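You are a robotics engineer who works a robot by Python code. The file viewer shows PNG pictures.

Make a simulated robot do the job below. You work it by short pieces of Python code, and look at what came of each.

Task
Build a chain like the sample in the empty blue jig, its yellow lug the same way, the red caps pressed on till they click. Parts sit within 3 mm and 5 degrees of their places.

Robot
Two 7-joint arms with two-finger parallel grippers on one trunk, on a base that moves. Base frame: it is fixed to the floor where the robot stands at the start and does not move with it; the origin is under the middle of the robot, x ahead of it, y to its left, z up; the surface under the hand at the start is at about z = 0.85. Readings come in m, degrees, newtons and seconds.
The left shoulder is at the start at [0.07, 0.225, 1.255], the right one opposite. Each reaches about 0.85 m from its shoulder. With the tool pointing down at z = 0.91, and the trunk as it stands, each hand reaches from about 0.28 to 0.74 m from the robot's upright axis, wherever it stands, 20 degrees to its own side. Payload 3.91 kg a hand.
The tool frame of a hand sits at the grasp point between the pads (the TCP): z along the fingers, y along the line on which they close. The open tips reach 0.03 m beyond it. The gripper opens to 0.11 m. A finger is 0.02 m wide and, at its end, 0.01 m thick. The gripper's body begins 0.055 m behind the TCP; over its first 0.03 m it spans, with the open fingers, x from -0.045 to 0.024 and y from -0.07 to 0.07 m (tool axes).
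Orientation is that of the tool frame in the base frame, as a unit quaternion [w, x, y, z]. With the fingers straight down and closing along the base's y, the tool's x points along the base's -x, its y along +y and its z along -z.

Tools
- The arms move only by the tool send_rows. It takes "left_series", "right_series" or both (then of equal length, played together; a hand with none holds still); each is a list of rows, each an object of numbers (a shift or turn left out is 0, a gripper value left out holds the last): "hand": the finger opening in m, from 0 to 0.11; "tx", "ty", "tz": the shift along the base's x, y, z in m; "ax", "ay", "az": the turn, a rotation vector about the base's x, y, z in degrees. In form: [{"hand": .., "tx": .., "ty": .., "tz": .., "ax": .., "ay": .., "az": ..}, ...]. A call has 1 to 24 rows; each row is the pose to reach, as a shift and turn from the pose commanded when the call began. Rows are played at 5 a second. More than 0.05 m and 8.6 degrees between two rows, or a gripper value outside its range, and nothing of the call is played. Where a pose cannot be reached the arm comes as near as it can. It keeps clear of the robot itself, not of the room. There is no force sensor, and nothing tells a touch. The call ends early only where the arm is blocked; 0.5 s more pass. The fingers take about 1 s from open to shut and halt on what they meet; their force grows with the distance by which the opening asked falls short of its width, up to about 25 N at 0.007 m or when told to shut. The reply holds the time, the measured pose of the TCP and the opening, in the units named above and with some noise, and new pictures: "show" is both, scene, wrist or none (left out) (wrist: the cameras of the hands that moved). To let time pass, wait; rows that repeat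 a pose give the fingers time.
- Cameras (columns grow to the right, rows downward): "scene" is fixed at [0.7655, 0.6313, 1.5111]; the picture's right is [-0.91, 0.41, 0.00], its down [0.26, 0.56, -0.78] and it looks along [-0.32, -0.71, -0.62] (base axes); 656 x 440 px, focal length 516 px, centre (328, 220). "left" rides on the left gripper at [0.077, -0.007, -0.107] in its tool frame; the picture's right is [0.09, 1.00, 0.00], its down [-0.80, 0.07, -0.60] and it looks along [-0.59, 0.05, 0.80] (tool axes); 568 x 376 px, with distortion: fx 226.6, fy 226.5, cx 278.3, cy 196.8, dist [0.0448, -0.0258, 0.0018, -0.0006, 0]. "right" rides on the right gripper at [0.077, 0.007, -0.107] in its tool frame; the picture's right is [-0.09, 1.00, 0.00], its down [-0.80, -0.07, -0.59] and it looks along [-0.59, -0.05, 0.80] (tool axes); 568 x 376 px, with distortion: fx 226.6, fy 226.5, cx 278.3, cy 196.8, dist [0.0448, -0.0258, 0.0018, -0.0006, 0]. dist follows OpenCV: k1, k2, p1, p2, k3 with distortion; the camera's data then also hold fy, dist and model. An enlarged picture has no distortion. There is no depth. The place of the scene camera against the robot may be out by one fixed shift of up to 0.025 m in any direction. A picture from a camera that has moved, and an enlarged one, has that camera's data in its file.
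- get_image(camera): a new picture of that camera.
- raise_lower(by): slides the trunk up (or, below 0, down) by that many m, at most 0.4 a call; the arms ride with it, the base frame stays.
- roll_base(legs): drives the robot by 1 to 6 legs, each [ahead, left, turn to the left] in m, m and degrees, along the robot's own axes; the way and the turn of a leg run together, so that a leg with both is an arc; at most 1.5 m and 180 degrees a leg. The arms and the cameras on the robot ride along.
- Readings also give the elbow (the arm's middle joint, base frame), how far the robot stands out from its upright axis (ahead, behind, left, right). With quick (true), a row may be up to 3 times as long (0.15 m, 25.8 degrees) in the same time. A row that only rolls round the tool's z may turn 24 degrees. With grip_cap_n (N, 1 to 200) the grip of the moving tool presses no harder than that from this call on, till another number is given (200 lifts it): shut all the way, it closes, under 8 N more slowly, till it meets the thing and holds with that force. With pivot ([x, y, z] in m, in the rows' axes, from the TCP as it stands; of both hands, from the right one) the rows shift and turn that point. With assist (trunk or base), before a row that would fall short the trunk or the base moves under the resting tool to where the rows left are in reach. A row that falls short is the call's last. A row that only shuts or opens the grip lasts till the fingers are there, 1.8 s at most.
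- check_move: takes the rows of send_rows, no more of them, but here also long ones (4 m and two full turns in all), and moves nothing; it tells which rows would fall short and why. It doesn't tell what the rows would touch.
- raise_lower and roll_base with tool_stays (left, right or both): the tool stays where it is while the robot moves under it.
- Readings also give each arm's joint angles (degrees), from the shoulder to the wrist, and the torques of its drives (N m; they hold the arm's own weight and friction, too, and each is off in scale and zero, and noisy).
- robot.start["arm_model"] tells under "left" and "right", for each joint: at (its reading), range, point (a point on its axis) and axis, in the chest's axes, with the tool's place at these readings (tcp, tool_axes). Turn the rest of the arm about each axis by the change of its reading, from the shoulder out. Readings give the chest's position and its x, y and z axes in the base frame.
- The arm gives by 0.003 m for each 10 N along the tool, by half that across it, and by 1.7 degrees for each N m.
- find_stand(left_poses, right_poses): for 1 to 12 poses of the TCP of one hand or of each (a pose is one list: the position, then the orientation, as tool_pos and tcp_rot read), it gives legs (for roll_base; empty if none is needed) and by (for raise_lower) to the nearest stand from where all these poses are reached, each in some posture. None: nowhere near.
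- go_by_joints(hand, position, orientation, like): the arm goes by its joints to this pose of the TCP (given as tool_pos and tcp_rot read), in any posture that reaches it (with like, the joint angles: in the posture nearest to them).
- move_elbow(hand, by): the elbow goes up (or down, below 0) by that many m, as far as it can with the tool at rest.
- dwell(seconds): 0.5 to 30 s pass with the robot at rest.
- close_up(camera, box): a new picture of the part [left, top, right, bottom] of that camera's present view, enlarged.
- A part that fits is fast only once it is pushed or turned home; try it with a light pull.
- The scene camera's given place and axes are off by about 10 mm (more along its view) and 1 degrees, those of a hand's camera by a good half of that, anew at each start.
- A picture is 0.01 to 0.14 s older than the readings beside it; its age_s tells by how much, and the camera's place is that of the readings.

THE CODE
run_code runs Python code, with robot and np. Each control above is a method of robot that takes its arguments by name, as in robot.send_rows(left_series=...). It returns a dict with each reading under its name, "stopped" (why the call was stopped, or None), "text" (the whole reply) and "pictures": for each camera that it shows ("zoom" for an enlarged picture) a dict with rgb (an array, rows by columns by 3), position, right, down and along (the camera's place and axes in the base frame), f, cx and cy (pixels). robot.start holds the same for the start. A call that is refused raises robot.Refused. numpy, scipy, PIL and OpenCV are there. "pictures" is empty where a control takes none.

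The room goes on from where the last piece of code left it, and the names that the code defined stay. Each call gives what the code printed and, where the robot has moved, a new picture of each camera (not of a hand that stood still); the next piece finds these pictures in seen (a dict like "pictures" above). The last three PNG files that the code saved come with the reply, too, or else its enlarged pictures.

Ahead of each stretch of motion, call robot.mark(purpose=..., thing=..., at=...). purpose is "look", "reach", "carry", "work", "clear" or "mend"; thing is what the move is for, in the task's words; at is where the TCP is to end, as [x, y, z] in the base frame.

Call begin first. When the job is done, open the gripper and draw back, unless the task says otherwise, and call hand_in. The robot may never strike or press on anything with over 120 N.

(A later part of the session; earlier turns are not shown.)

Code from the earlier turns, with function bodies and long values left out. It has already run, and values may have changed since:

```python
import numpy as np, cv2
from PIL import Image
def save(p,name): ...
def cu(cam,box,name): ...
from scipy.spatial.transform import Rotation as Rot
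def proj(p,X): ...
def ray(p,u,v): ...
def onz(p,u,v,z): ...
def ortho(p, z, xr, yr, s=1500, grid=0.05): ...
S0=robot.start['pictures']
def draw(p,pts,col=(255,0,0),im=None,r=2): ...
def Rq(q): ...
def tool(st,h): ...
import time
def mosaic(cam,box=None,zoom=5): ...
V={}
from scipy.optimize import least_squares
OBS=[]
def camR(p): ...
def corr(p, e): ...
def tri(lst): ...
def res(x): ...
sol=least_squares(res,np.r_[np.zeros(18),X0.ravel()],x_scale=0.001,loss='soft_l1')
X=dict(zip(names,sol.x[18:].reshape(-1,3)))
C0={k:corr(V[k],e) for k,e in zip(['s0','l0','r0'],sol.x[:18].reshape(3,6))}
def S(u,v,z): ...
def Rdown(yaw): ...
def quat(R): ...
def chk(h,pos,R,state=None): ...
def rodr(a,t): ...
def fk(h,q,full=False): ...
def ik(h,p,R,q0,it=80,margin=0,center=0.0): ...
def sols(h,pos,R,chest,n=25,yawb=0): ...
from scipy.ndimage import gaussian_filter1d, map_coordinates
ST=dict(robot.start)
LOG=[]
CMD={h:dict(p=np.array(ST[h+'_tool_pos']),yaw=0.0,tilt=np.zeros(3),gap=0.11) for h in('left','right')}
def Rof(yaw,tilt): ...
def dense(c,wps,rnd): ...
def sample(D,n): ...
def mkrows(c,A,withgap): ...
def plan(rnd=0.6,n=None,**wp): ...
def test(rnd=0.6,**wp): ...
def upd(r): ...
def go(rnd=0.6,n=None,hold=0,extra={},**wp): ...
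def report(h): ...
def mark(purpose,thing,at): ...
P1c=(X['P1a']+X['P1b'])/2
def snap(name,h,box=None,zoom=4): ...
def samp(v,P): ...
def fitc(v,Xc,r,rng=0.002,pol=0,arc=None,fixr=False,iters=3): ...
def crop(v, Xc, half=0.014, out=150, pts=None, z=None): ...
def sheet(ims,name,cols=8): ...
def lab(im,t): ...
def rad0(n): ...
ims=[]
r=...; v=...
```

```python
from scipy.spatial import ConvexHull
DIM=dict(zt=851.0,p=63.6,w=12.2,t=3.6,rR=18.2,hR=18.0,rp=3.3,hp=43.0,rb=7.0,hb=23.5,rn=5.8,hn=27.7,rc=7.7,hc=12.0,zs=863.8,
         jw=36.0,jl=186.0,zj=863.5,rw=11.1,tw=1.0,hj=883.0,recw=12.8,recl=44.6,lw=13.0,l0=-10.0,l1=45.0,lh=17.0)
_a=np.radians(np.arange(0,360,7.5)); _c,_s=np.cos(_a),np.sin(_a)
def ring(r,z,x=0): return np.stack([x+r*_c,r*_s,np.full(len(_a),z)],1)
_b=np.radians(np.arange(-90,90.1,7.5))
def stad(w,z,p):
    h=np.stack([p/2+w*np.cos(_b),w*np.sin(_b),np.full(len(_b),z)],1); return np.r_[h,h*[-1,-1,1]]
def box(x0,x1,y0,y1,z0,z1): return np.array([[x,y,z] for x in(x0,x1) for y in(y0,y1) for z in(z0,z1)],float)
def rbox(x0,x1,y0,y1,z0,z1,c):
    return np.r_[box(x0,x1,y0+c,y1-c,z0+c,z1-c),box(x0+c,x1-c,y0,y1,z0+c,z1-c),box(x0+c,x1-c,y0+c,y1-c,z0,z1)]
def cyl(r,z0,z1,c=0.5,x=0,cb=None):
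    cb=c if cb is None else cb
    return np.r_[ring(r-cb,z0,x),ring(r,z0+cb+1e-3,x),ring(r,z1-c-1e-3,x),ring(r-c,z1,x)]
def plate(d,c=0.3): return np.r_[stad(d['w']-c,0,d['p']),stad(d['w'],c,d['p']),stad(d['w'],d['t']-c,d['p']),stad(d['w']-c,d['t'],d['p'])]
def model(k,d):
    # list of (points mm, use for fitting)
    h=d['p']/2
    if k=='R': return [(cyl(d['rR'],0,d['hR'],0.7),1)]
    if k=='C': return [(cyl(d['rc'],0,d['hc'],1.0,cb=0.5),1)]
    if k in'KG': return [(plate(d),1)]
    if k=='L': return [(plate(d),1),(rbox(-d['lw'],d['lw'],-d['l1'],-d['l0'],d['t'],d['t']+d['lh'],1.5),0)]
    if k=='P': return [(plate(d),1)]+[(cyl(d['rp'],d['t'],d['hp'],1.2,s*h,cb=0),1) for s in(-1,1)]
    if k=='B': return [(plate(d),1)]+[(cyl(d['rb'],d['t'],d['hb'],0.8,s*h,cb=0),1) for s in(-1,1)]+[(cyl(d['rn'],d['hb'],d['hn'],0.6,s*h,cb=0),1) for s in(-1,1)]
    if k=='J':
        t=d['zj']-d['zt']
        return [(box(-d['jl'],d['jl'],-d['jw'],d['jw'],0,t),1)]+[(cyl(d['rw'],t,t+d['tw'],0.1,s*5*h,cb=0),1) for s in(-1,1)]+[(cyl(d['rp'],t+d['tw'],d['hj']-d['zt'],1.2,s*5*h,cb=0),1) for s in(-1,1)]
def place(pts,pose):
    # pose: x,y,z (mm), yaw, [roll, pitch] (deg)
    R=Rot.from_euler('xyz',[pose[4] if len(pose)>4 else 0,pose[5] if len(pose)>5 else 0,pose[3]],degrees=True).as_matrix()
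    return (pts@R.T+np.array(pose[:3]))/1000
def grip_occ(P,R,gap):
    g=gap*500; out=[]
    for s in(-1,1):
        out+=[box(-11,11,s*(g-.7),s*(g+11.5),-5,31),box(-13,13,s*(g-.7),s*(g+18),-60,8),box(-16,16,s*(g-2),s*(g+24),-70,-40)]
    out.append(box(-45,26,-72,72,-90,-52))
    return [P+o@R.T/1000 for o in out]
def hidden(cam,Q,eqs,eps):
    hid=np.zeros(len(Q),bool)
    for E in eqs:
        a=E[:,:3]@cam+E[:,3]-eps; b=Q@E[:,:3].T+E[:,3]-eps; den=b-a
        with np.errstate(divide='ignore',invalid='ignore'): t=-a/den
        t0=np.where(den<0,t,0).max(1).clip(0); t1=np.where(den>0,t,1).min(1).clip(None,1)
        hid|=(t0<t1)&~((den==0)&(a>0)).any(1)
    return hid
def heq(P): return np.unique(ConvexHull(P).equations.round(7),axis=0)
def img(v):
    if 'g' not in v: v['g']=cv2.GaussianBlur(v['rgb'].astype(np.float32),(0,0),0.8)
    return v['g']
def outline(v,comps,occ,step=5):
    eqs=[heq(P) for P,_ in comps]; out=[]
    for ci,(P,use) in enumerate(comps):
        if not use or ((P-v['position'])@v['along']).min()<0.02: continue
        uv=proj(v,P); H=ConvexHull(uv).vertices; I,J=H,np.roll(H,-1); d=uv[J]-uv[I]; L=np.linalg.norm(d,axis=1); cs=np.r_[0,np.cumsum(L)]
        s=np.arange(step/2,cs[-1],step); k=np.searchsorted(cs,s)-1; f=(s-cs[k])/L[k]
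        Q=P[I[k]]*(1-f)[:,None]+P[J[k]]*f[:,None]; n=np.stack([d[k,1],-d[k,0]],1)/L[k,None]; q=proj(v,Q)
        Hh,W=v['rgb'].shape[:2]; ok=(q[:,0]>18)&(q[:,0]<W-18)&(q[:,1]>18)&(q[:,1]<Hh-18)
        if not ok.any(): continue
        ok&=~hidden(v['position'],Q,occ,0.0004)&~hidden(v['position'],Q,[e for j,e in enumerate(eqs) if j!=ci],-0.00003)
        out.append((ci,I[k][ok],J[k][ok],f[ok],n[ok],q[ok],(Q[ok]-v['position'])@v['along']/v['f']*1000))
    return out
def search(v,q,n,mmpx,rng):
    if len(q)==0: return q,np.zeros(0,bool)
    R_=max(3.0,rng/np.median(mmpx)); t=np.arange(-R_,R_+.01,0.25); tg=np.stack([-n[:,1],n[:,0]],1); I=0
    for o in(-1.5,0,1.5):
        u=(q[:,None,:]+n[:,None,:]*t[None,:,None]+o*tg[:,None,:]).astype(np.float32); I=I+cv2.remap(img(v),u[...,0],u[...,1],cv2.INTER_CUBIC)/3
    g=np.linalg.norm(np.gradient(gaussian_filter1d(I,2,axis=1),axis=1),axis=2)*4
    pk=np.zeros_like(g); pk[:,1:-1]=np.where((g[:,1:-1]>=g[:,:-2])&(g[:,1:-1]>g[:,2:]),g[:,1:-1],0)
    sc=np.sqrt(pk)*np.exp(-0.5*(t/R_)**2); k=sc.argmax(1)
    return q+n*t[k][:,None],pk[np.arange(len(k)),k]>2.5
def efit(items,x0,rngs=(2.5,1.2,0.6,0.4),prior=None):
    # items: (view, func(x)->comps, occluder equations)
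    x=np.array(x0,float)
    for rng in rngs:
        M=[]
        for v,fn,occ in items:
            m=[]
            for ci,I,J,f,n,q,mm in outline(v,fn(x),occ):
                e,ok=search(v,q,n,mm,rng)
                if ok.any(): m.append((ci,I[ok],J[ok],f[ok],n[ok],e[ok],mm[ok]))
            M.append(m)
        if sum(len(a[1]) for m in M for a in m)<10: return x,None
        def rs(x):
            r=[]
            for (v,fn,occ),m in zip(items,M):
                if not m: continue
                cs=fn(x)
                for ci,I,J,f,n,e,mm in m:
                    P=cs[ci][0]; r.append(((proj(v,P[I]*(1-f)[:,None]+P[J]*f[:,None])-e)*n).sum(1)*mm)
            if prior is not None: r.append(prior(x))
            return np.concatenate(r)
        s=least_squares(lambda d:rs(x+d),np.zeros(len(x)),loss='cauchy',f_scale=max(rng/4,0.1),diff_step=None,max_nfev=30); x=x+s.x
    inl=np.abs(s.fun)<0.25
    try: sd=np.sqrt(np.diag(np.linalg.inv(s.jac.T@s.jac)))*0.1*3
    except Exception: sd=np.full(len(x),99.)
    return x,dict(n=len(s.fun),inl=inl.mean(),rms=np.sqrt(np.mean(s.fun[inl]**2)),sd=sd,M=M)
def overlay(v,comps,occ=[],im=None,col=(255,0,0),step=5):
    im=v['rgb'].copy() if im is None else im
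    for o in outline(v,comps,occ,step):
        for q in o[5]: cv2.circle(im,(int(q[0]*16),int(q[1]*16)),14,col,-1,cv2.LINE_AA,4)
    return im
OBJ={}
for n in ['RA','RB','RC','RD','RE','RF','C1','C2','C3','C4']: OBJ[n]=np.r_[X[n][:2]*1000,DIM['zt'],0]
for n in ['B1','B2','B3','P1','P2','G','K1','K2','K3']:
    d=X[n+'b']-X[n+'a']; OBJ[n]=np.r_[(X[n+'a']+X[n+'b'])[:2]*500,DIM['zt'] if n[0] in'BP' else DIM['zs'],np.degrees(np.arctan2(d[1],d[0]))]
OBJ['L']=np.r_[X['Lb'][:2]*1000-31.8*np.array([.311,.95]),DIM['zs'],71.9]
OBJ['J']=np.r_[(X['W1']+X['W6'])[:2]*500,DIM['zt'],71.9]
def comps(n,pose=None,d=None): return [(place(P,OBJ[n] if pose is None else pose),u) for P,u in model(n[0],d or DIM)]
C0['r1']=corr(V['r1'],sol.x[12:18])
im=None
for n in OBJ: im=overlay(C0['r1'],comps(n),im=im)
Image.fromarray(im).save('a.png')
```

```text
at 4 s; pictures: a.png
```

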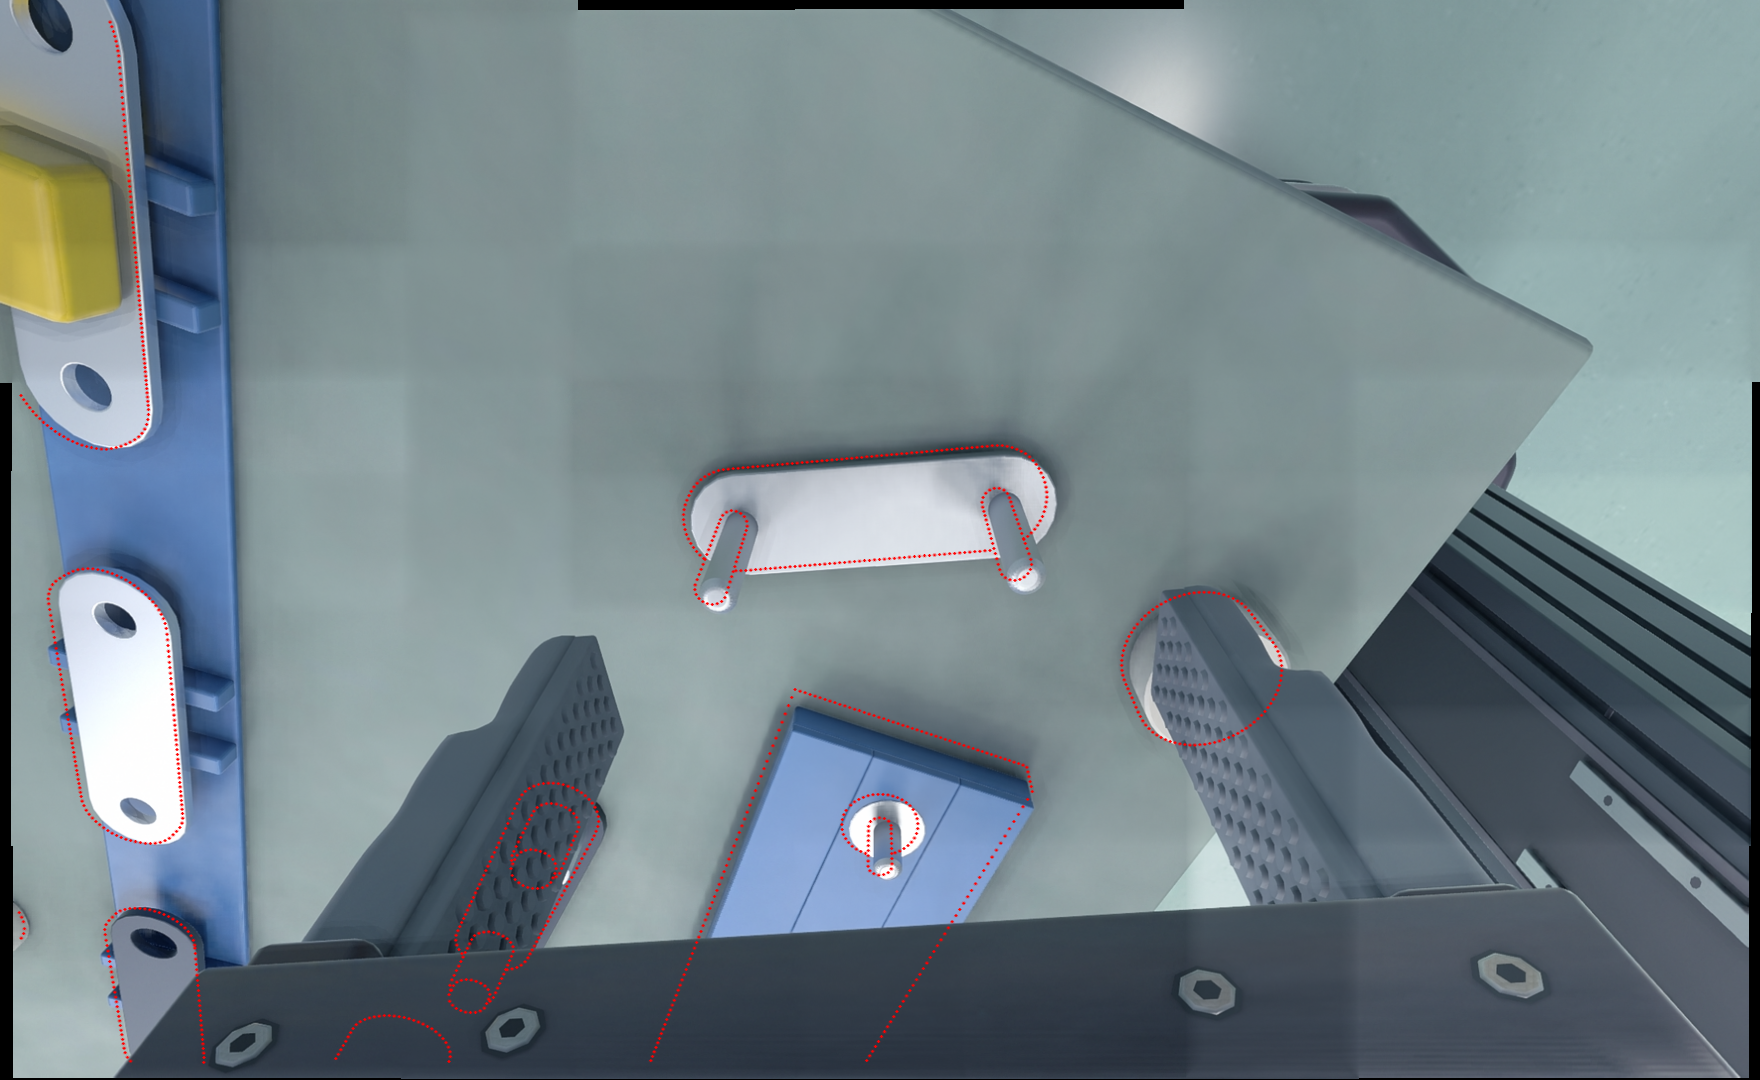

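```python
PAR={}   # name -> vector (mm, deg)
def RV(d): return cv2.Rodrigues(np.radians(np.array(d,float)))[0]
def orth(M): U,_,Vt=np.linalg.svd(M); return U@Vt
MN={'right':(np.array([.077,.007,-.107]),orth(np.array([[-0.0877,0.9961,0.0001],[-0.8014,-0.0706,-0.5939],[-0.5915,-0.052,0.8046]]).T)),
    'left':(np.array([.077,-.007,-.107]),orth(np.array([[0.0877,0.9961,-0.0001],[-0.8014,0.0706,-0.5939],[-0.5915,0.052,0.8046]]).T))}
def mount(h,m): return MN[h][0]+m[:3]/1000, RV(m[3:])@MN[h][1]
def prior_tool(v):
    h=v['cam']; Rc=camR(v)@MN[h][1].T; Pc=v['position']-Rc@MN[h][0]
    return (Pc+v['tool'][0])/2, orth(Rc*0.7+v['tool'][1]*0.3), Pc, Rc
def vtool(vn,e=None):
    v=V[vn]; e=PAR[vn] if e is None else e
    return v['T0'][0]+e[:3]/1000, RV(e[3:])@v['T0'][1]
def mkcam(v,pos,R):
    img(v); return dict(rgb=v['rgb'],g=v['g'],f=v['f'],cx=v['cx'],cy=v['cy'],position=pos,right=R[:,0],down=R[:,1],along=R[:,2])
def cam(vn,G=None):
    G=G or PAR; v=V[vn]
    if v['cam']=='scene':
        e=G['m_scene']; return mkcam(v,v['position']+e[:3]/1000,RV(e[3:])@camR(S0['scene']))
    P,R=vtool(vn,G[vn]); mp,mR=mount(v['cam'],G['m_'+v['cam']]); return mkcam(v,P+R@mp,R@mR)
def tcam(vn,G=None):
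    G=G or PAR; v=V[vn]; mp,mR=mount(v['cam'],G['m_'+v['cam']]); return mkcam(v,mp,mR)
def addview(vn):
    v=V[vn]
    if v['cam']!='scene': v['T0']=prior_tool(v)[:2]; PAR[vn]=np.zeros(6)
DK={'R':['rR','hR'],'C':['rc','hc'],'K':['p','w','t','zs'],'G':['p','w','t','zs'],'L':['p','w','t','zs'],'P':['p','w','t','rp','hp'],'B':['p','w','t','rb','hb','rn','hn'],'J':['p','jw','jl','zj','rw','tw','rp','hj']}
DIM.update(wf=10.0,jl=183.0)
for k,x in DIM.items(): PAR['d_'+k]=np.array([x])
def dims(G): return {k:G['d_'+k][0] for k in DIM}
for n,o in OBJ.items(): PAR['o_'+n]=o[[0,1,3]].copy()
ZOF={n:(lambda d:d['zs']) if n[0] in'KGL' else (lambda d:d['zt']) for n in OBJ}
_mc={}
def modelc(k,d):
    key=(k,)+tuple(d[a] for a in DK[k])+((d['zt'],) if k=='J' else ())
    if key not in _mc:
        if len(_mc)>400: _mc.clear()
        _mc[key]=model(k,d)
    return _mc[key]
def ocomps(n,G=None):
    G=G or PAR; d=dims(G); o=G['o_'+n]; R=RV([0,0,o[2]]); t=np.array([o[0],o[1],ZOF[n](d)])
    return [((P@R.T+t)/1000,u) for P,u in modelc(n[0],d)]
def fcomps(gap,G):
    g=gap*500; w=G['d_wf'][0]; out=[]
    for s in(-1,1):
        P=rbox(-w,w,g,g+4,-30,30,0.6)*[1,s,1]; out.append((P/1000,1))
    return out
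def focc(gap):
    g=gap*500
    return [heq(b/1000) for s in(-1,1) for b in (box(-14,14,s*(g+2.5),s*(g+20),-60,32),box(-14,14,s*(g-2),s*(g+20),-60,-22))]+[heq(box(-45,26,-72,72,-90,-52)/1000)]
def sample_occ():
    pose=[703.6,-76.9,0,71.9]
    return [heq(place(box(-215,215,-62,62,850,905),pose)),heq(place(box(-185,185,-38,38,900,918),pose)),heq(place(box(-180,180,-20,20,900,960),pose))]
SOCC=sample_occ()
FAC={}
def measure(vn,n,rng,present):
    v=V[vn]
    if n=='F':
        c=tcam(vn); cs=fcomps(v['gap'],PAR); occ=focc(v['gap'])+v.get('heldocc_t',[]); blocks=['m_'+v['cam'],'d_wf']; get=lambda G:(tcam(vn,G),fcomps(v['gap'],G))
    else:
        c=cam(vn); cs=ocomps(n); occ=list(SOCC)
        if v['cam']!='scene':
            P,R=vtool(vn); occ+=[heq(o) for o in grip_occ(P,R,v['gap'])]+[heq(P+o@R.T) for o in v.get('held',[])]
        occ+=v.get('occ',[])
        ctr=PAR['o_'+n][:2]
        for m in present:
            if m!=n and (m=='J' and False or m!='J' and np.linalg.norm(PAR['o_'+m][:2]-ctr)<(260 if n=='J' else 110)):
                occ+=[heq(P) for P,_ in ocomps(m)]
        blocks=['m_'+v['cam'],'o_'+n,'d_zt']+['d_'+k for k in DK[n[0]]]+([vn] if v['cam']!='scene' else []); get=lambda G:(cam(vn,G),ocomps(n,G))
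    m=[]
    for ci,I,J,f,nn,q,mm in outline(c,cs,occ):
        e,ok=search(c,q,nn,mm,rng)
        if ok.any(): m.append((ci,I[ok],J[ok],f[ok][:,None],nn[ok],e[ok],mm[ok]))
    N=sum(len(a[1]) for a in m)
    if N<15: FAC.pop((vn,n),None); return
    def rs(G):
        c,cs=get(G); return np.concatenate([((proj(c,cs[ci][0][I]*(1-f)+cs[ci][0][J]*f)-e)*nn).sum(1)*mm for ci,I,J,f,nn,e,mm in m])
    mm=np.concatenate([a[6] for a in m])
    FAC[(vn,n)]=dict(blocks=blocks,rs=rs,sig=np.hypot(0.06,0.35*mm)*np.sqrt(max(1,N/20)),scale=max(0.12,rng/4),m=m)
PRI={}
def solve(free,keys=None,it=3,extra=[]):
    free=[b for b in free]; off={}; k=0
    for b in free: off[b]=k; k+=len(PAR[b])
    for _ in range(it):
        H=np.eye(k)*1e-4; g=np.zeros(k)
        for F in [FAC[q] for q in (FAC if keys is None else keys) if q in FAC]+list(extra):
            bl=[b for b in F['blocks'] if b in off]
            if not bl: continue
            r=F['rs'](PAR); Js=[]; ix=[]
            for b in bl:
                for j in range(len(PAR[b])):
                    G=dict(PAR); x=PAR[b].copy(); x[j]+=0.01; G[b]=x; Js.append((F['rs'](G)-r)/0.01); ix.append(off[b]+j)
            J=np.stack(Js,1); w=1/F['sig']**2/(1+(r/F['scale'])**2); H[np.ix_(ix,ix)]+=J.T@(J*w[:,None]); g[ix]+=J.T@(w*r)
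        for b in free:
            if b in PRI:
                mu,sg=PRI[b]; ix=np.arange(off[b],off[b]+len(PAR[b])); H[ix,ix]+=1/np.array(sg)**2; g[ix]+=(PAR[b]-mu)/np.array(sg)**2
        d=-np.linalg.solve(H,g)
        for b in free: PAR[b]=PAR[b]+d[off[b]:off[b]+len(PAR[b])]
    Cv=np.sqrt(np.diag(np.linalg.inv(H))); return {b:Cv[off[b]:off[b]+len(PAR[b])] for b in free}
def ptfac(vn,fn,uv,blocks,toolframe=False,sig=2.0):
    bl=['m_'+V[vn]['cam']]+([vn] if V[vn]['cam']!='scene' and not toolframe else [])+blocks
    return dict(blocks=bl,rs=lambda G:proj((tcam if toolframe else cam)(vn,G),fn(G))-np.array(uv),sig=np.full(2,sig),scale=6.)
for vn in ['s0','l0','r0','r1']: addview(vn)
for h in('left','right'): PAR['m_'+h]=np.zeros(6); PRI['m_'+h]=(np.zeros(6),[4,4,4,.5,.5,.5])
PAR['m_scene']=np.zeros(6); PRI['m_scene']=(np.zeros(6),[18,18,18,.8,.8,.8])
VS=[.7,.7,.7,.1,.1,.1]
for vn in ['l0','r0','r1']: PRI[vn]=(np.zeros(6),VS)
for k,x in DIM.items(): PRI['d_'+k]=(np.array([x]),[2.0])
PRI['d_wf']=(np.array([10.]),[0.3])
# coarse start from the hand-picked points
OBS+= [('s0','P1a',np.array([1019,125])*1.25),('s0','P1b',np.array([1114,91])*1.25),('s0','J1',np.array([1159,206])*1.25),('s0','W1',np.array([1158,232])*1.25),
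       ('r1','P1a',(717,599)),('r1','P1b',(1025,579)),('r1','J1',(887,871)),('r1','W1',(887,831)),('r1','Lb',(86,387)),('r1','Ga',(116,620)),('r1','Gb',(138,811)),('r1','K1a',(154,943)),
       ('s0','Jfr',np.array([1084,213])*1.25),('r1','Jfr',(793,728)),('s0','Jnr',np.array([1216,205])*1.25),('r1','Jnr',(1032,808))]
X['Jfr']=np.array([0.3346,-0.1505,0.8635]); X['Jnr']=np.array([0.2668,-0.1272,0.8635])
pn=sorted({n for _,n,_ in OBS})
for n in pn: PAR['x_'+n]=X[n]*1000
PF=[ptfac(vn,(lambda G,n=n:G['x_'+n]/1000),uv,['x_'+n],sig=1.5) for vn,n,uv in OBS]
for vn,cs in {'r0':[(1,-1,383,641),(-1,-1,414,732),(1,1,1059,586),(-1,1,1044,689)],'r1':[(1,-1,595,637),(-1,-1,624,732),(1,1,1163,591),(-1,1,1151,691)],'l0':[(1,-1,790,650),(-1,-1,804,752),(1,1,1490,703),(-1,1,1453,795)]}.items():
    for sx,sy,u,w in cs: PF.append(ptfac(vn,(lambda G,sx=sx,sy=sy,vn=vn:np.array([sx*0.0093,sy*(V[vn]['gap']/2+0.0002),0.0297])),(u,w),[],True,2.5))
sd=solve(['m_left','m_right','m_scene','l0','r0','r1']+['x_'+n for n in pn],keys=[],it=6,extra=PF)
for b in ['m_left','m_right','m_scene','l0','r0','r1']: print(b,PAR[b].round(2),sd[b].round(2))
print([F['rs'](PAR).round(1) for F in PF[-12:]])
for n in pn: print(n,PAR['x_'+n].round(1),end='; ')
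```

```text
m_left [ 1.57 -3.81 11.25  0.16  0.38  0.22] [0.59 0.59 0.54 0.17 0.22 0.14]
m_right [-3.31 -1.4   1.38  0.04  0.14  0.04] [0.52 0.51 0.43 0.15 0.18 0.13]
m_scene [ 11.28   5.76 -18.97  -0.26   0.06  -0.47] [2.97 2.06 2.46 0.17 0.22 0.14]
l0 [ 0.08  0.    0.08 -0.01  0.    0.01] [0.65 0.67 0.65 0.1  0.1  0.09]
r0 [-0.45  0.48 -0.23  0.04  0.03  0.02] [0.63 0.6  0.62 0.09 0.1  0.09]
r1 [ 0.35 -0.49  0.18  0.01 -0.02 -0.04] [0.65 0.64 0.62 0.1  0.1  0.09]
[array([0.3, 0.2]), array([0.9, 3.1]), array([-0.7,  0.4]), array([-0.5, -1.3]), array([0.6, 0. ]), array([-0.2, -0.6]), array([-0.9,  0. ]), array([0.3, 0.6]), array([0.3, 0.3]), array([ 0.3, -1.8]), array([-1.3, -0.2]), array([0.4, 0.7])]
B1a [ 406.7 -105.5  873.5]; B1b [436.7 -49.6 873.7]; B2a [514.4 218.1 873.9]; B2b [559.8 262.4 874.6]; B3a [720.6 207.2 873.8]; B3b [773.4 172.4 873.5]; C1 [ 571.6 -221.   856.3]; C4 [415.5 298.  858.8]; Ga [ 502.  -173.   862.4]; Gb [ 521.8 -113.   862.5]; J1 [ 309.9 -115.6  878.5]; J6 [408.1 183.9 878.6]; Jfl [449.1 194.1 859.7]; Jfr [ 336.5 -148.8  860.5]; Jnl [380.4 215.8 858.4]; Jnr [ 268.9 -125.5  860.6]; K1a [539.3 -59.  863. ]; K1b [559.3   1.3 862.3]; K2a [576.6  55.4 864. ]; K2b [597.  115.6 861.5]; K3a [614.7 170.4 862.3]; K3b [634.  229.8 862.8]; Lb [ 484.3 -227.3  862.5]; P1a [ 350.1 -199.1  890.5]; P1b [ 287.4 -207.   891.2]; P2a [ 583.3 -293.7  888.4]; RA [479.4  86.6 864.5]; RB [483.9  11.1 864.9]; RC [611.2 -54.7 863.5]; RD [662.9  95.1 863.4]; RE [840.8 137.9 863.4]; S1 [ 653.2 -229.1  937.6]; S2 [ 672.5 -169.5  952.3]; S3 [ 692.3 -108.9  952. ]; S4 [712.3 -49.5 952.3]; S6 [751.6  71.6 937.4]; Tfl [661.5 251.3 849.6]; Tnl [624.6 263.6 848.6]; Tnr [ 437.2 -307.8  848.8]; W1 [ 309.6 -115.8  861.6]; W6 [407.8 183.8 861.3];
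at 4 s; pictures: none, as the robot has not moved
```

```python
XP={n:PAR['x_'+n] for n in pn}
for k,x in dict(zt=846.3,zs=859.0,zj=859.5,hj=878.6,hp=44.3,tw=1.5).items(): PAR['d_'+k]=np.array([x]); PRI['d_'+k]=(np.array([x]),[2.0])
s=cam('s0')
def S(u,v,z): return onz(s,u*1.25,v*1.25,z)*1000
XP['P2b']=S(453,113,0.8900); XP['P2a']=S(549,141,0.8900); XP['RF']=S(1238,140,0.8645); XP['C2']=S(1355,377,0.8583); XP['C3']=S(1437,581,0.8583)
for n in ['RA','RB','RC','RD','RE','RF','C1','C2','C3','C4']: PAR['o_'+n]=np.r_[XP[n][:2],0]
for n in ['B1','B2','B3','P1','P2','G','K1','K2','K3']:
    d=XP[n+'b']-XP[n+'a']; PAR['o_'+n]=np.r_[(XP[n+'a']+XP[n+'b'])[:2]/2,np.degrees(np.arctan2(d[1],d[0]))]
PAR['o_L']=np.r_[XP['Lb'][:2]-31.6*np.array([.311,.95]),71.9]
PAR['o_J']=np.r_[(XP['W1']+XP['W6'])[:2]/2,71.85]
PAR['d_p']=np.array([63.2])
ALL=list(OBJ)
P,R=tool(robot.start,'left'); V['s0']['occ']=[heq(o) for o in grip_occ(P,R,0.11)]
views=['s0','l0','r0','r1']
t0=time.time()
for rng in (2.0,1.5,1.0,0.6,0.5):
    for vn in views:
        for n in ALL+([] if vn[0]=='s' else ['F']): measure(vn,n,rng if n!='F' else min(rng,0.8),ALL)
    free=['m_left','m_right','m_scene','l0','r0','r1']+['o_'+n for n in ALL]+['d_'+k for k in DIM]
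    sd=solve(free,it=3)
print(time.time()-t0)
for b in free: print(b,PAR[b].round(2),sd[b].round(2))
def show(vn,objs,name='a.png',crop_=None,sc=1):
    c=cam(vn); im=c['rgb'].copy()
    for n in objs:
        if n=='F': im=overlay(tcam(vn),fcomps(V[vn]['gap'],PAR),focc(V[vn]['gap']),im,(0,255,0))
        else: im=overlay(c,ocomps(n),im=im)
    if crop_: im=im[crop_[1]:crop_[3],crop_[0]:crop_[2]]
    if sc!=1: im=cv2.resize(im,None,fx=sc,fy=sc,interpolation=cv2.INTER_CUBIC if sc>1 else cv2.INTER_AREA)
    Image.fromarray(im).save(name)
show('r1',ALL+['F'],'a.png',[0,300,1400,1000]); show('l0',ALL+['F'],'b.png',[0,0,1600,1050])
print({k:round(float(np.mean(np.abs(F['rs'](PAR))<0.25)),2) for k,F in FAC.items()})
```

```text
23.95547127723694
m_left [ 1.87 -2.85 11.12  0.4   0.32  0.3 ] [0.16 0.24 0.15 0.06 0.08 0.07]
m_right [-3.05 -0.99  1.38  0.2   0.07 -0.01] [0.15 0.19 0.11 0.05 0.07 0.05]
m_scene [  7.28   5.56 -18.19  -0.37  -0.32  -0.51] [1.13 1.2  0.71 0.01 0.02 0.06]
l0 [ 0.53  0.4  -0.59  0.    0.03 -0.  ] [0.51 0.59 0.42 0.06 0.08 0.08]
r0 [-1.08  0.72 -0.12  0.08 -0.09 -0.01] [0.45 0.44 0.43 0.05 0.07 0.06]
r1 [ 0.54 -1.12  0.33 -0.07  0.    0.02] [0.46 0.53 0.41 0.07 0.06 0.06]
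o_RA [479.7   86.01   1.64] [0.47 0.48 1.87]
o_RB [484.41  10.39  -3.14] [0.46 0.43 1.95]
o_RC [611.66 -55.1   -0.54] [0.56 0.46 1.85]
o_RD [663.1   94.32  -0.88] [0.64 0.54 2.43]
o_RE [841.15 136.51   0.08] [0.88 0.67 2.41]
o_RF [ 229.77 -169.96   -6.02] [0.5  0.49 2.71]
o_C1 [ 571.62 -221.57  -17.13] [0.55 0.51 4.66]
o_C2 [281.16  25.79  -8.38] [0.45 0.48 2.72]
o_C3 [326.32 155.82 -17.98] [0.47 0.56 3.64]
o_C4 [416.43 298.01  11.49] [0.56 0.71 4.59]
o_B1 [422.14 -77.28  61.96] [0.43 0.41 0.09]
o_B2 [537.7  239.73  44.38] [0.59 0.64 0.09]
o_B3 [747.47 188.86 -33.29] [0.78 0.66 0.11]
o_P1 [ 318.72 -204.62 -172.89] [0.46 0.47 0.11]
o_P2 [ 603.09 -318.58  -51.55] [0.64 0.64 0.27]
o_G [ 512.03 -143.51   71.82] [0.48 0.44 0.08]
o_K1 [549.6 -29.3  71.8] [0.5  0.44 0.1 ]
o_K2 [587.13  85.01  71.84] [0.56 0.5  0.1 ]
o_K3 [624.64 199.29  71.81] [0.65 0.61 0.09]
o_L [ 474.59 -257.74   71.84] [0.5  0.51 0.08]
o_J [358.91  33.43  71.87] [0.42 0.46 0.07]
d_zt [847.66] [0.6]
d_p [63.07] [0.1]
d_w [12.46] [0.02]
d_t [3.86] [0.05]
d_rR [17.93] [0.03]
d_hR [18.63] [0.07]
d_rp [3.96] [0.04]
d_hp [42.87] [0.35]
d_rb [7.49] [0.03]
d_hb [21.92] [0.15]
d_rn [5.49] [0.07]
d_hn [26.67] [0.15]
d_rc [7.91] [0.03]
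d_hc [12.43] [0.07]
d_zs [859.56] [0.59]
d_jw [35.66] [0.07]
d_jl [182.79] [0.29]
d_zj [861.44] [0.6]
d_rw [10.87] [0.08]
d_tw [0.55] [0.29]
d_hj [878.02] [0.96]
d_recw [12.8] [2.]
d_recl [44.6] [2.]
d_lw [13.] [2.]
d_l0 [-10.] [2.]
d_l1 [45.] [2.]
d_lh [17.] [2.]
d_wf [9.86] [0.04]
{('s0', 'RA'): 1.0, ('s0', 'RB'): 0.99, ('s0', 'RC'): 0.96, ('s0', 'RD'): 1.0, ('s0', 'RE'): 1.0, ('s0', 'RF'): 1.0, ('s0', 'C1'): 0.79, ('s0', 'C2'): 1.0, ('s0', 'C3'): 1.0, ('s0', 'C4'): 1.0, ('s0', 'B1'): 0.83, ('s0', 'B2'): 0.86, ('s0', 'B3'): 0.84, ('s0', 'P1'): 0.61, ('s0', 'G'): 0.99, ('s0', 'K1'): 0.93, ('s0', 'K2'): 0.96, ('s0', 'K3'): 0.98, ('s0', 'L'): 0.92, ('s0', 'J'): 0.5, ('l0', 'RA'): 0.95, ('l0', 'RB'): 1.0, ('l0', 'RC'): 0.95, ('l0', 'RD'): 0.95, ('l0', 'RE'): 0.86, ('l0', 'C1'): 1.0, ('l0', 'C4'): 0.94, ('l0', 'B1'): 0.82, ('l0', 'B2'): 0.71, ('l0', 'B3'): 0.71, ('l0', 'G'): 0.94, ('l0', 'K1'): 0.99, ('l0', 'K2'): 0.97, ('l0', 'K3'): 0.95, ('l0', 'J'): 0.35, ('l0', 'F'): 0.97, ('r0', 'RA'): 0.81, ('r0', 'RB'): 0.78, ('r0', 'RC'): 0.78, ('r0', 'C1'): 0.96, ('r0', 'B1'): 0.69, ('r0', 'B2'): 0.65, ('r0', 'B3'): 0.58, ('r0', 'P2'): 0.57, ('r0', 'G'): 0.58, ('r0', 'K1'): 0.78, ('r0', 'K2'): 0.79, ('r0', 'K3'): 0.82, ('r0', 'L'): 0.49, ('r0', 'J'): 0.89, ('r0', 'F'): 0.98, ('r1', 'RF'): 0.96, ('r1', 'P1'): 0.86, ('r1', 'G'): 0.97, ('r1', 'L'): 0.98, ('r1', 'J'): 0.79, ('r1', 'F'): 0.99}
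at 4 s; pictures: a.png, b.png
```

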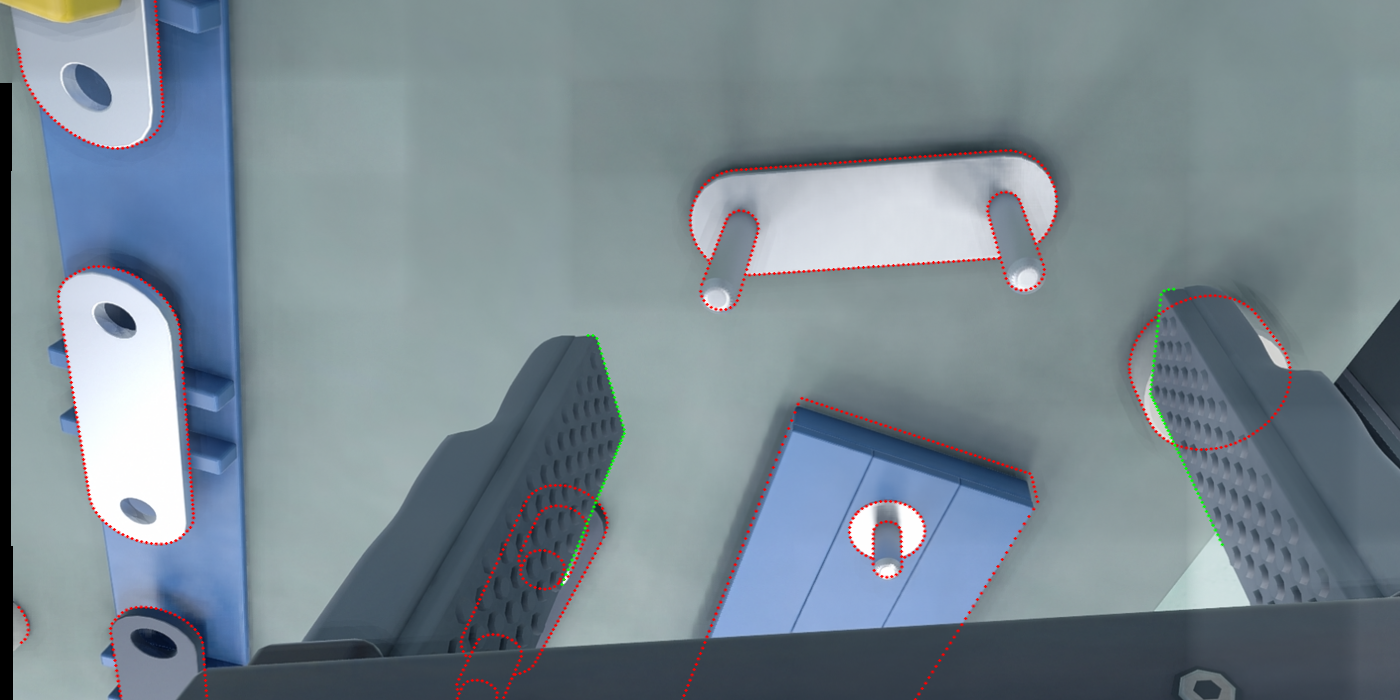

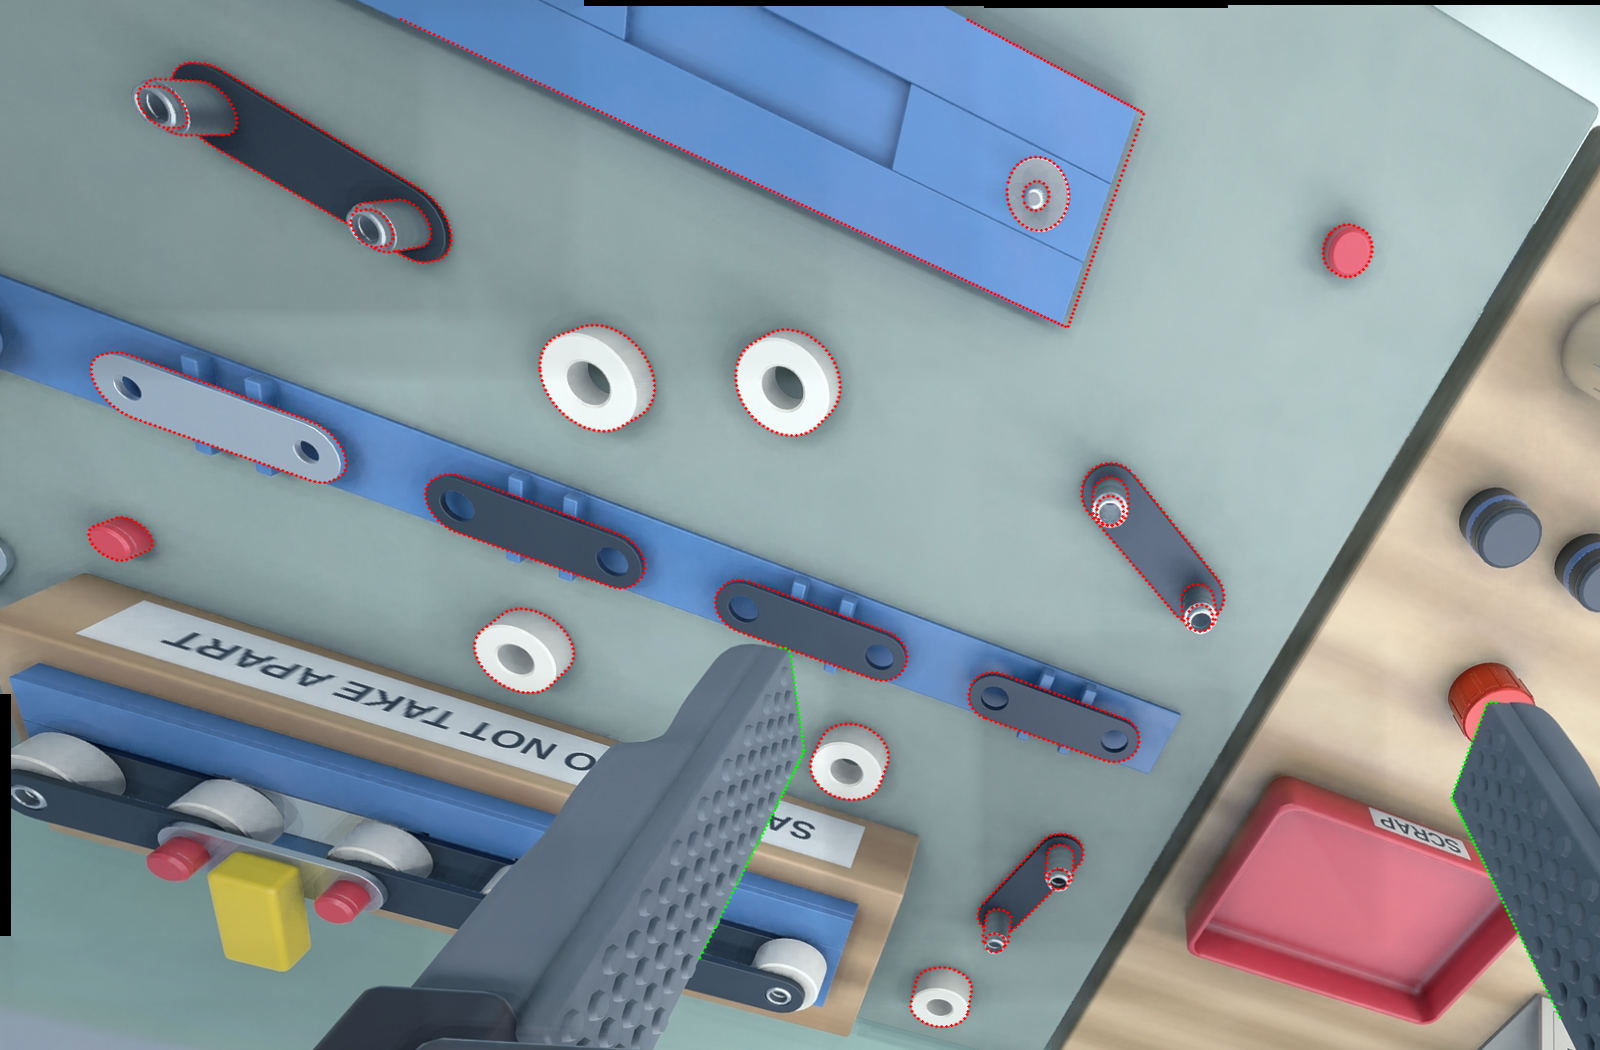

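```python
_model0=model
def model(k,d):
    if k!='J': return _model0(k,d)
    t=d['zj']-d['zt']; h=d['p']/2
    out=[(rbox(-d['jl'],d['jl'],-d['jw'],d['jw'],0,t,0.3),1)]+[(cyl(d['rw'],t,t+d['tw'],0.1,s*5*h,cb=0),1) for s in(-1,1)]+[(cyl(d['rp'],t+d['tw'],d['hj']-d['zt'],1.2,s*5*h,cb=0),1) for s in(-1,1)]
    out+=[(box(s*2*h-d['recl'],s*2*h+d['recl'],-d['recw'],d['recw'],t+0.04,t+0.05),1) for s in(-1,1)]
    return out
DK['J']=DK['J']+['recl','recw']; _mc.clear()
PAR['d_jl']=np.array([179.8]); PRI['d_jl']=(PAR['d_jl'].copy(),[2.]); PAR['d_zj']=np.array([860.3]); PAR['d_tw']=np.array([1.0])
for rng in (1.5,1.2,0.8,0.6,0.5):
    for vn in views:
        for n in ALL+([] if vn[0]=='s' else ['F']): measure(vn,n,rng if n!='F' else min(rng,0.8),ALL)
    sd=solve(free,it=4)
for b in free:
    if b[0]!='o' or b in('o_J','o_P1'): print(b,PAR[b].round(2),sd[b].round(2))
print({k:round(float(np.mean(np.abs(F['rs'](PAR))<0.25)),2) for k,F in FAC.items()})
show('r0',ALL+['F'],'a.png',[250,0,1800,850]); show('s0',ALL,'b.png',[1150,50,1900,1000],1.3)
```

```text
m_left [ 1.85 -2.85 11.11  0.4   0.33  0.3 ] [0.16 0.24 0.15 0.06 0.09 0.07]
m_right [-3.1  -0.98  1.35  0.21  0.1  -0.01] [0.15 0.18 0.11 0.05 0.07 0.05]
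m_scene [  7.03   5.45 -18.49  -0.38  -0.32  -0.5 ] [1.13 1.2  0.71 0.01 0.02 0.06]
l0 [ 0.52  0.34 -0.61  0.    0.04  0.  ] [0.51 0.59 0.42 0.06 0.08 0.08]
r0 [-0.96  0.7  -0.07  0.09 -0.08 -0.01] [0.44 0.44 0.43 0.05 0.07 0.06]
r1 [ 0.43 -1.05  0.3  -0.08 -0.02  0.02] [0.46 0.53 0.41 0.07 0.06 0.06]
o_P1 [ 318.67 -204.63 -172.9 ] [0.46 0.47 0.11]
o_J [358.81  33.42  71.87] [0.42 0.46 0.07]
d_zt [847.73] [0.6]
d_p [63.03] [0.1]
d_w [12.46] [0.02]
d_t [3.87] [0.05]
d_rR [17.93] [0.03]
d_hR [18.63] [0.06]
d_rp [3.97] [0.03]
d_hp [42.32] [0.33]
d_rb [7.49] [0.03]
d_hb [21.37] [0.15]
d_rn [5.05] [0.07]
d_hn [27.19] [0.15]
d_rc [7.91] [0.03]
d_hc [12.41] [0.07]
d_zs [859.63] [0.59]
d_jw [35.72] [0.07]
d_jl [180.26] [0.28]
d_zj [861.07] [0.59]
d_rw [10.79] [0.07]
d_tw [0.34] [0.23]
d_hj [878.31] [0.92]
d_recw [13.4] [0.07]
d_recl [44.98] [0.16]
d_lw [13.] [2.]
d_l0 [-10.] [2.]
d_l1 [45.] [2.]
d_lh [17.] [2.]
d_wf [9.86] [0.04]
{('s0', 'RA'): 1.0, ('s0', 'RB'): 1.0, ('s0', 'RC'): 0.94, ('s0', 'RD'): 1.0, ('s0', 'RE'): 1.0, ('s0', 'RF'): 1.0, ('s0', 'C1'): 0.82, ('s0', 'C2'): 1.0, ('s0', 'C3'): 1.0, ('s0', 'C4'): 1.0, ('s0', 'B1'): 0.84, ('s0', 'B2'): 0.86, ('s0', 'B3'): 0.85, ('s0', 'P1'): 0.65, ('s0', 'G'): 1.0, ('s0', 'K1'): 0.93, ('s0', 'K2'): 0.95, ('s0', 'K3'): 0.98, ('s0', 'L'): 0.92, ('s0', 'J'): 0.58, ('l0', 'RA'): 0.98, ('l0', 'RB'): 1.0, ('l0', 'RC'): 0.96, ('l0', 'RD'): 0.95, ('l0', 'RE'): 0.81, ('l0', 'C1'): 1.0, ('l0', 'C4'): 0.94, ('l0', 'B1'): 0.83, ('l0', 'B2'): 0.73, ('l0', 'B3'): 0.72, ('l0', 'G'): 0.95, ('l0', 'K1'): 0.99, ('l0', 'K2'): 0.97, ('l0', 'K3'): 0.95, ('l0', 'J'): 0.49, ('l0', 'F'): 0.98, ('r0', 'RA'): 0.79, ('r0', 'RB'): 0.73, ('r0', 'RC'): 0.76, ('r0', 'C1'): 0.92, ('r0', 'B1'): 0.66, ('r0', 'B2'): 0.72, ('r0', 'B3'): 0.57, ('r0', 'P2'): 0.72, ('r0',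 'G'): 0.58, ('r0', 'K1'): 0.79, ('r0', 'K2'): 0.79, ('r0', 'K3'): 0.84, ('r0', 'L'): 0.51, ('r0', 'J'): 0.87, ('r0', 'F'): 0.98, ('r1', 'RF'): 1.0, ('r1', 'P1'): 0.85, ('r1', 'G'): 0.98, ('r1', 'L'): 0.98, ('r1', 'J'): 0.99, ('r1', 'F'): 0.99}
at 4 s; pictures: a.png, b.png
```

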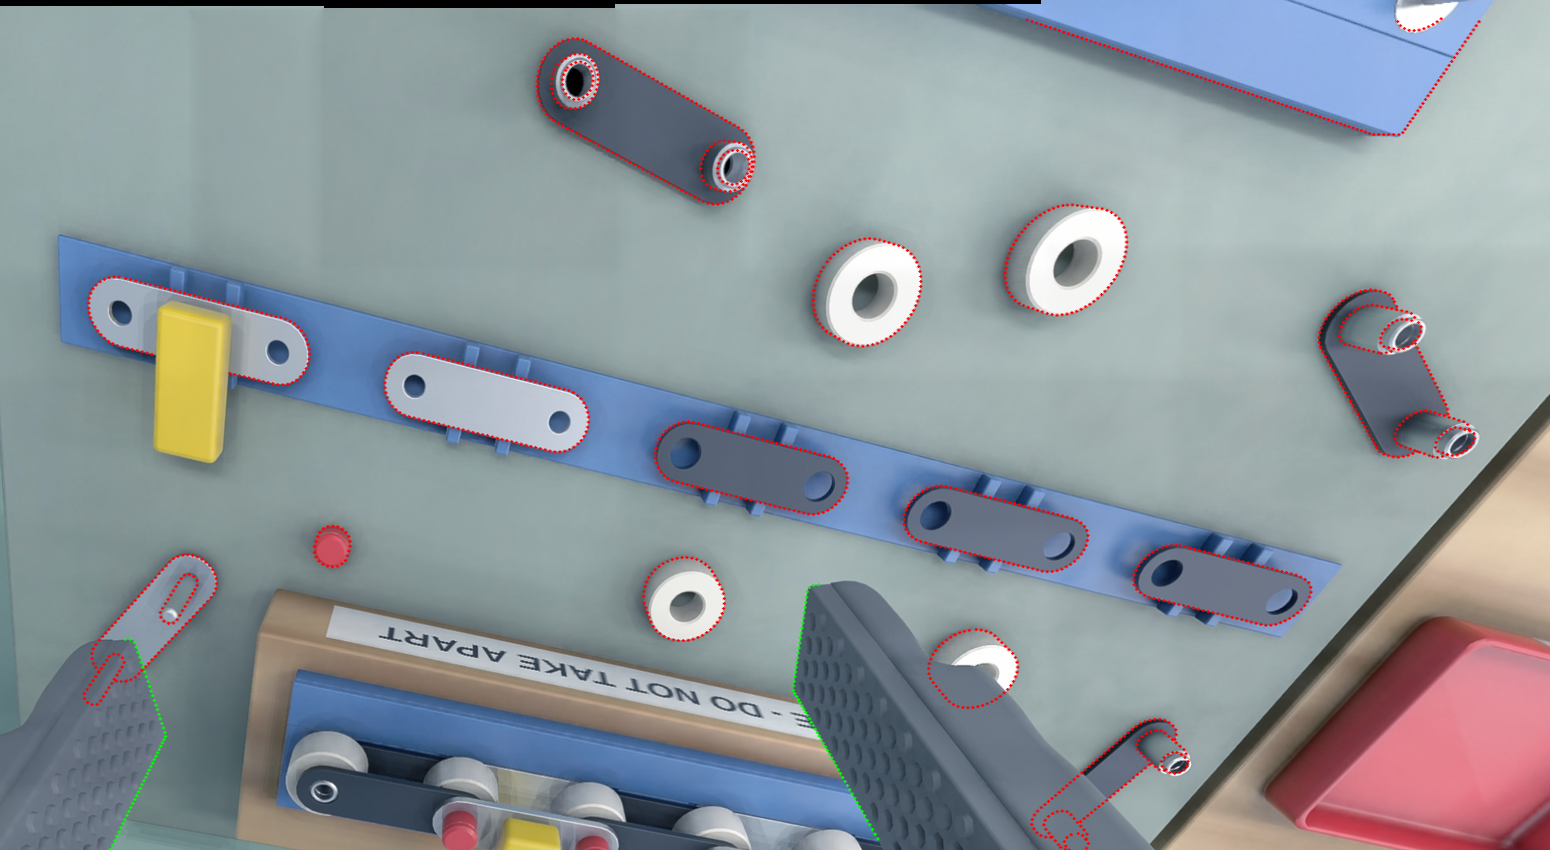

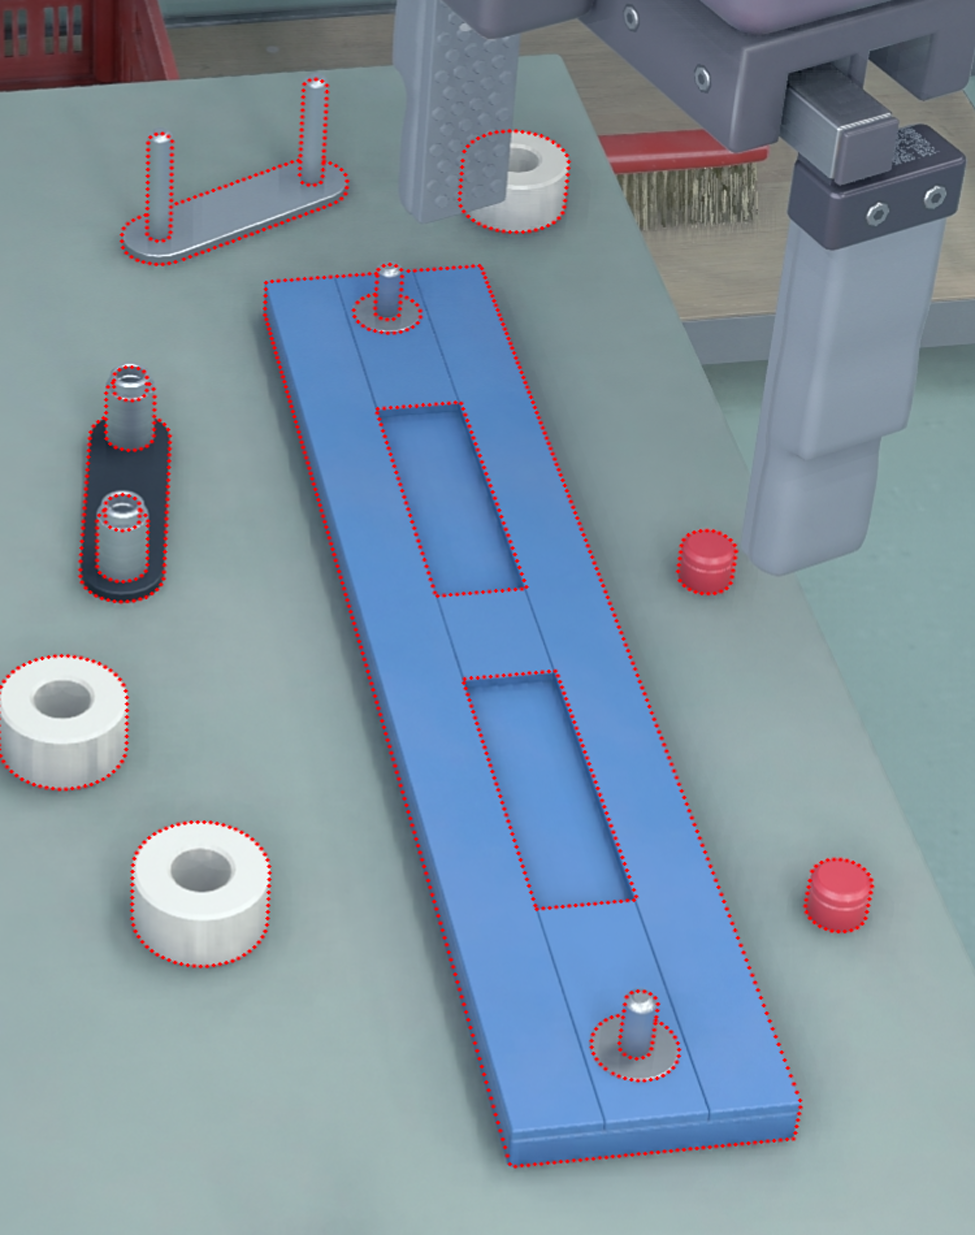

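```python
BIAS={h:np.zeros(6) for h in('left','right')}
def bias(vn):
    v=V[vn]; P,R=vtool(vn); c=v['cmd']; Rc=Rof(c['yaw'],c['tilt'])
    b=np.r_[(P-c['p'])*1000,Rot.from_matrix(R@Rc.T).as_rotvec(degrees=True)]
    pt=prior_tool(v)
    e1=np.r_[(v['tool'][0]-P)*1000,Rot.from_matrix(v['tool'][1]@R.T).as_rotvec(degrees=True)]
    e2=np.r_[(pt[2]-P)*1000,Rot.from_matrix(pt[3]@R.T).as_rotvec(degrees=True)]
    print(vn,'true-cmd',b.round(2),'| reading-true',e1.round(2),'| camdata-true',e2.round(2)); return b
bias('r0'); BIAS['right']=bias('r1'); BIAS['left']=bias('l0')
D=lambda k:PAR['d_'+k][0]
def slot(i):
    o=PAR['o_J']; a=np.radians(o[2]); return o[:2]+(i-3.5)*D('p')*np.array([np.cos(a),np.sin(a)])
def W(h,xy,z,yaw=None,**k):
    # waypoint for a wanted true pose (mm, deg)
    w=dict(p=(np.r_[xy,z]-BIAS[h][:3])/1000,**k)
    if yaw is not None: w['yaw']=yaw-BIAS[h][5]
    return w
def grip(h,gap,**k):
    r=robot.send_rows(**{h+'_series':[dict(hand=gap)]},**k); upd(r); CMD[h]['gap']=gap
    print(h,'grip ->',ST[h+'_finger_gap'],'t',ST['t'],r['stopped']); return r
o=PAR['o_P1']; zg=D('zt')+D('t')+4+30
w=W('right',o[:2],zg,o[2]+270); print(w)
mark('reach','pin plate',w['p'])
go(right=[w]); grip('right',0.065)
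```

```text
r0 true-cmd [-0.77 -0.25 -0.34 -0.02 -0.   -0.01] | reading-true [ 0.77  0.25  0.34 -0.09  0.    0.01] | camdata-true [ 1.16 -1.66 -0.2  -0.09  0.11  0.01]
r1 true-cmd [-0.64 -1.87 -0.83 -0.12 -0.12 -0.02] | reading-true [-0.48  1.12  0.53  0.04  0.03 -0.11] | camdata-true [-0.39  0.99 -1.12  0.09  0.02  0.03]
l0 true-cmd [-0.09  1.07 -1.    0.01  0.12  0.02] | reading-true [ 0.09 -1.07  1.   -0.01 -0.   -0.02] | camdata-true [-1.13  0.39  0.21  0.   -0.05  0.01]
{'p': array([ 0.3193, -0.2028,  0.8864]), 'yaw': np.float64(97.12558290844024)}
right t 4.9 cmd [ 0.3193 -0.2028  0.8864] 97.1 err mm [-0.  -1.  -0.2] deg [-0.08 -0.09  0.09] gap 0.092 
   q [99.7, 53.6, -125.3, 130.8, -65.1, -13.1, 65.4] tau [11.25, -1.58, 5.0, -0.08, 0.1, 0.1, 0.07]
right grip -> 0.0703 t 5.7 None
at 6 s; pictures: scene, right
```

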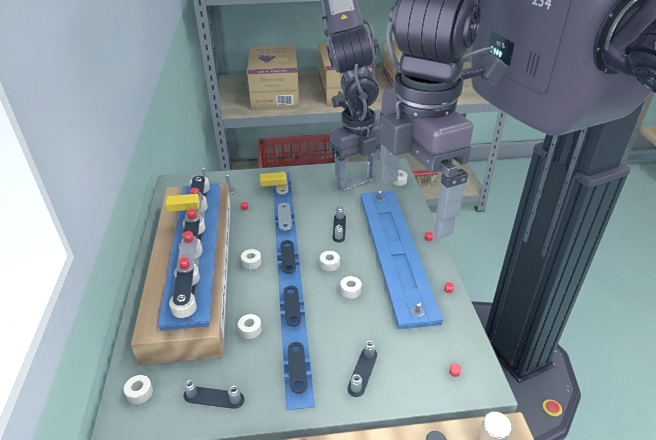

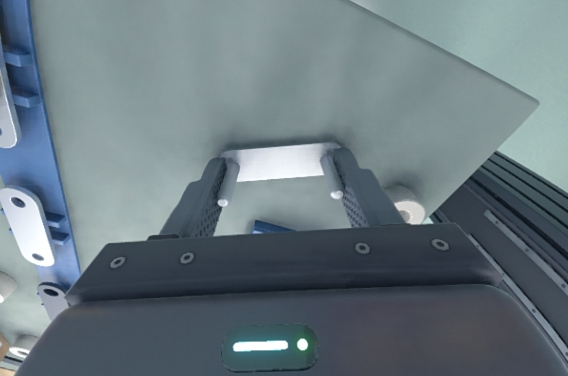

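```python
v=snap('r2','right',[0,0,568,270])
JY=PAR['o_J'][2]
hold=zg-D('zt')   # TCP above the part's underside
tgt=slot(2.5)
wps=[W('right',o[:2],zg+55),W('right',tgt,D('zj')+hold+45,JY+90),W('right',tgt,D('zj')+hold+12)]
mark('carry','pin plate',W('right',tgt,D('zj')-4+hold)['p'])
go(right=wps)
v=snap('r3','right',[0,0,568,270]); save(v,'a.png')
```

```text
r2 mount by reading [ 0.078   0.0074 -0.1066] [-0.5934 -0.0506  0.8034]
right t 8.7 cmd [ 0.3398 -0.0246  0.9118] 161.9 err mm [-1.  -0.9  0.7] deg [ 0.08 -0.24 -0.06] gap 0.0702 
   q [100.8, 14.8, -115.6, 117.3, -64.9, -1.3, 28.2] tau [14.52, 0.74, 6.7, -0.98, 0.07, 0.19, 0.15]
r3 mount by reading [ 0.0772  0.0082 -0.1047] [-0.5921 -0.0541  0.804 ]
at 9 s; pictures: scene, right
```

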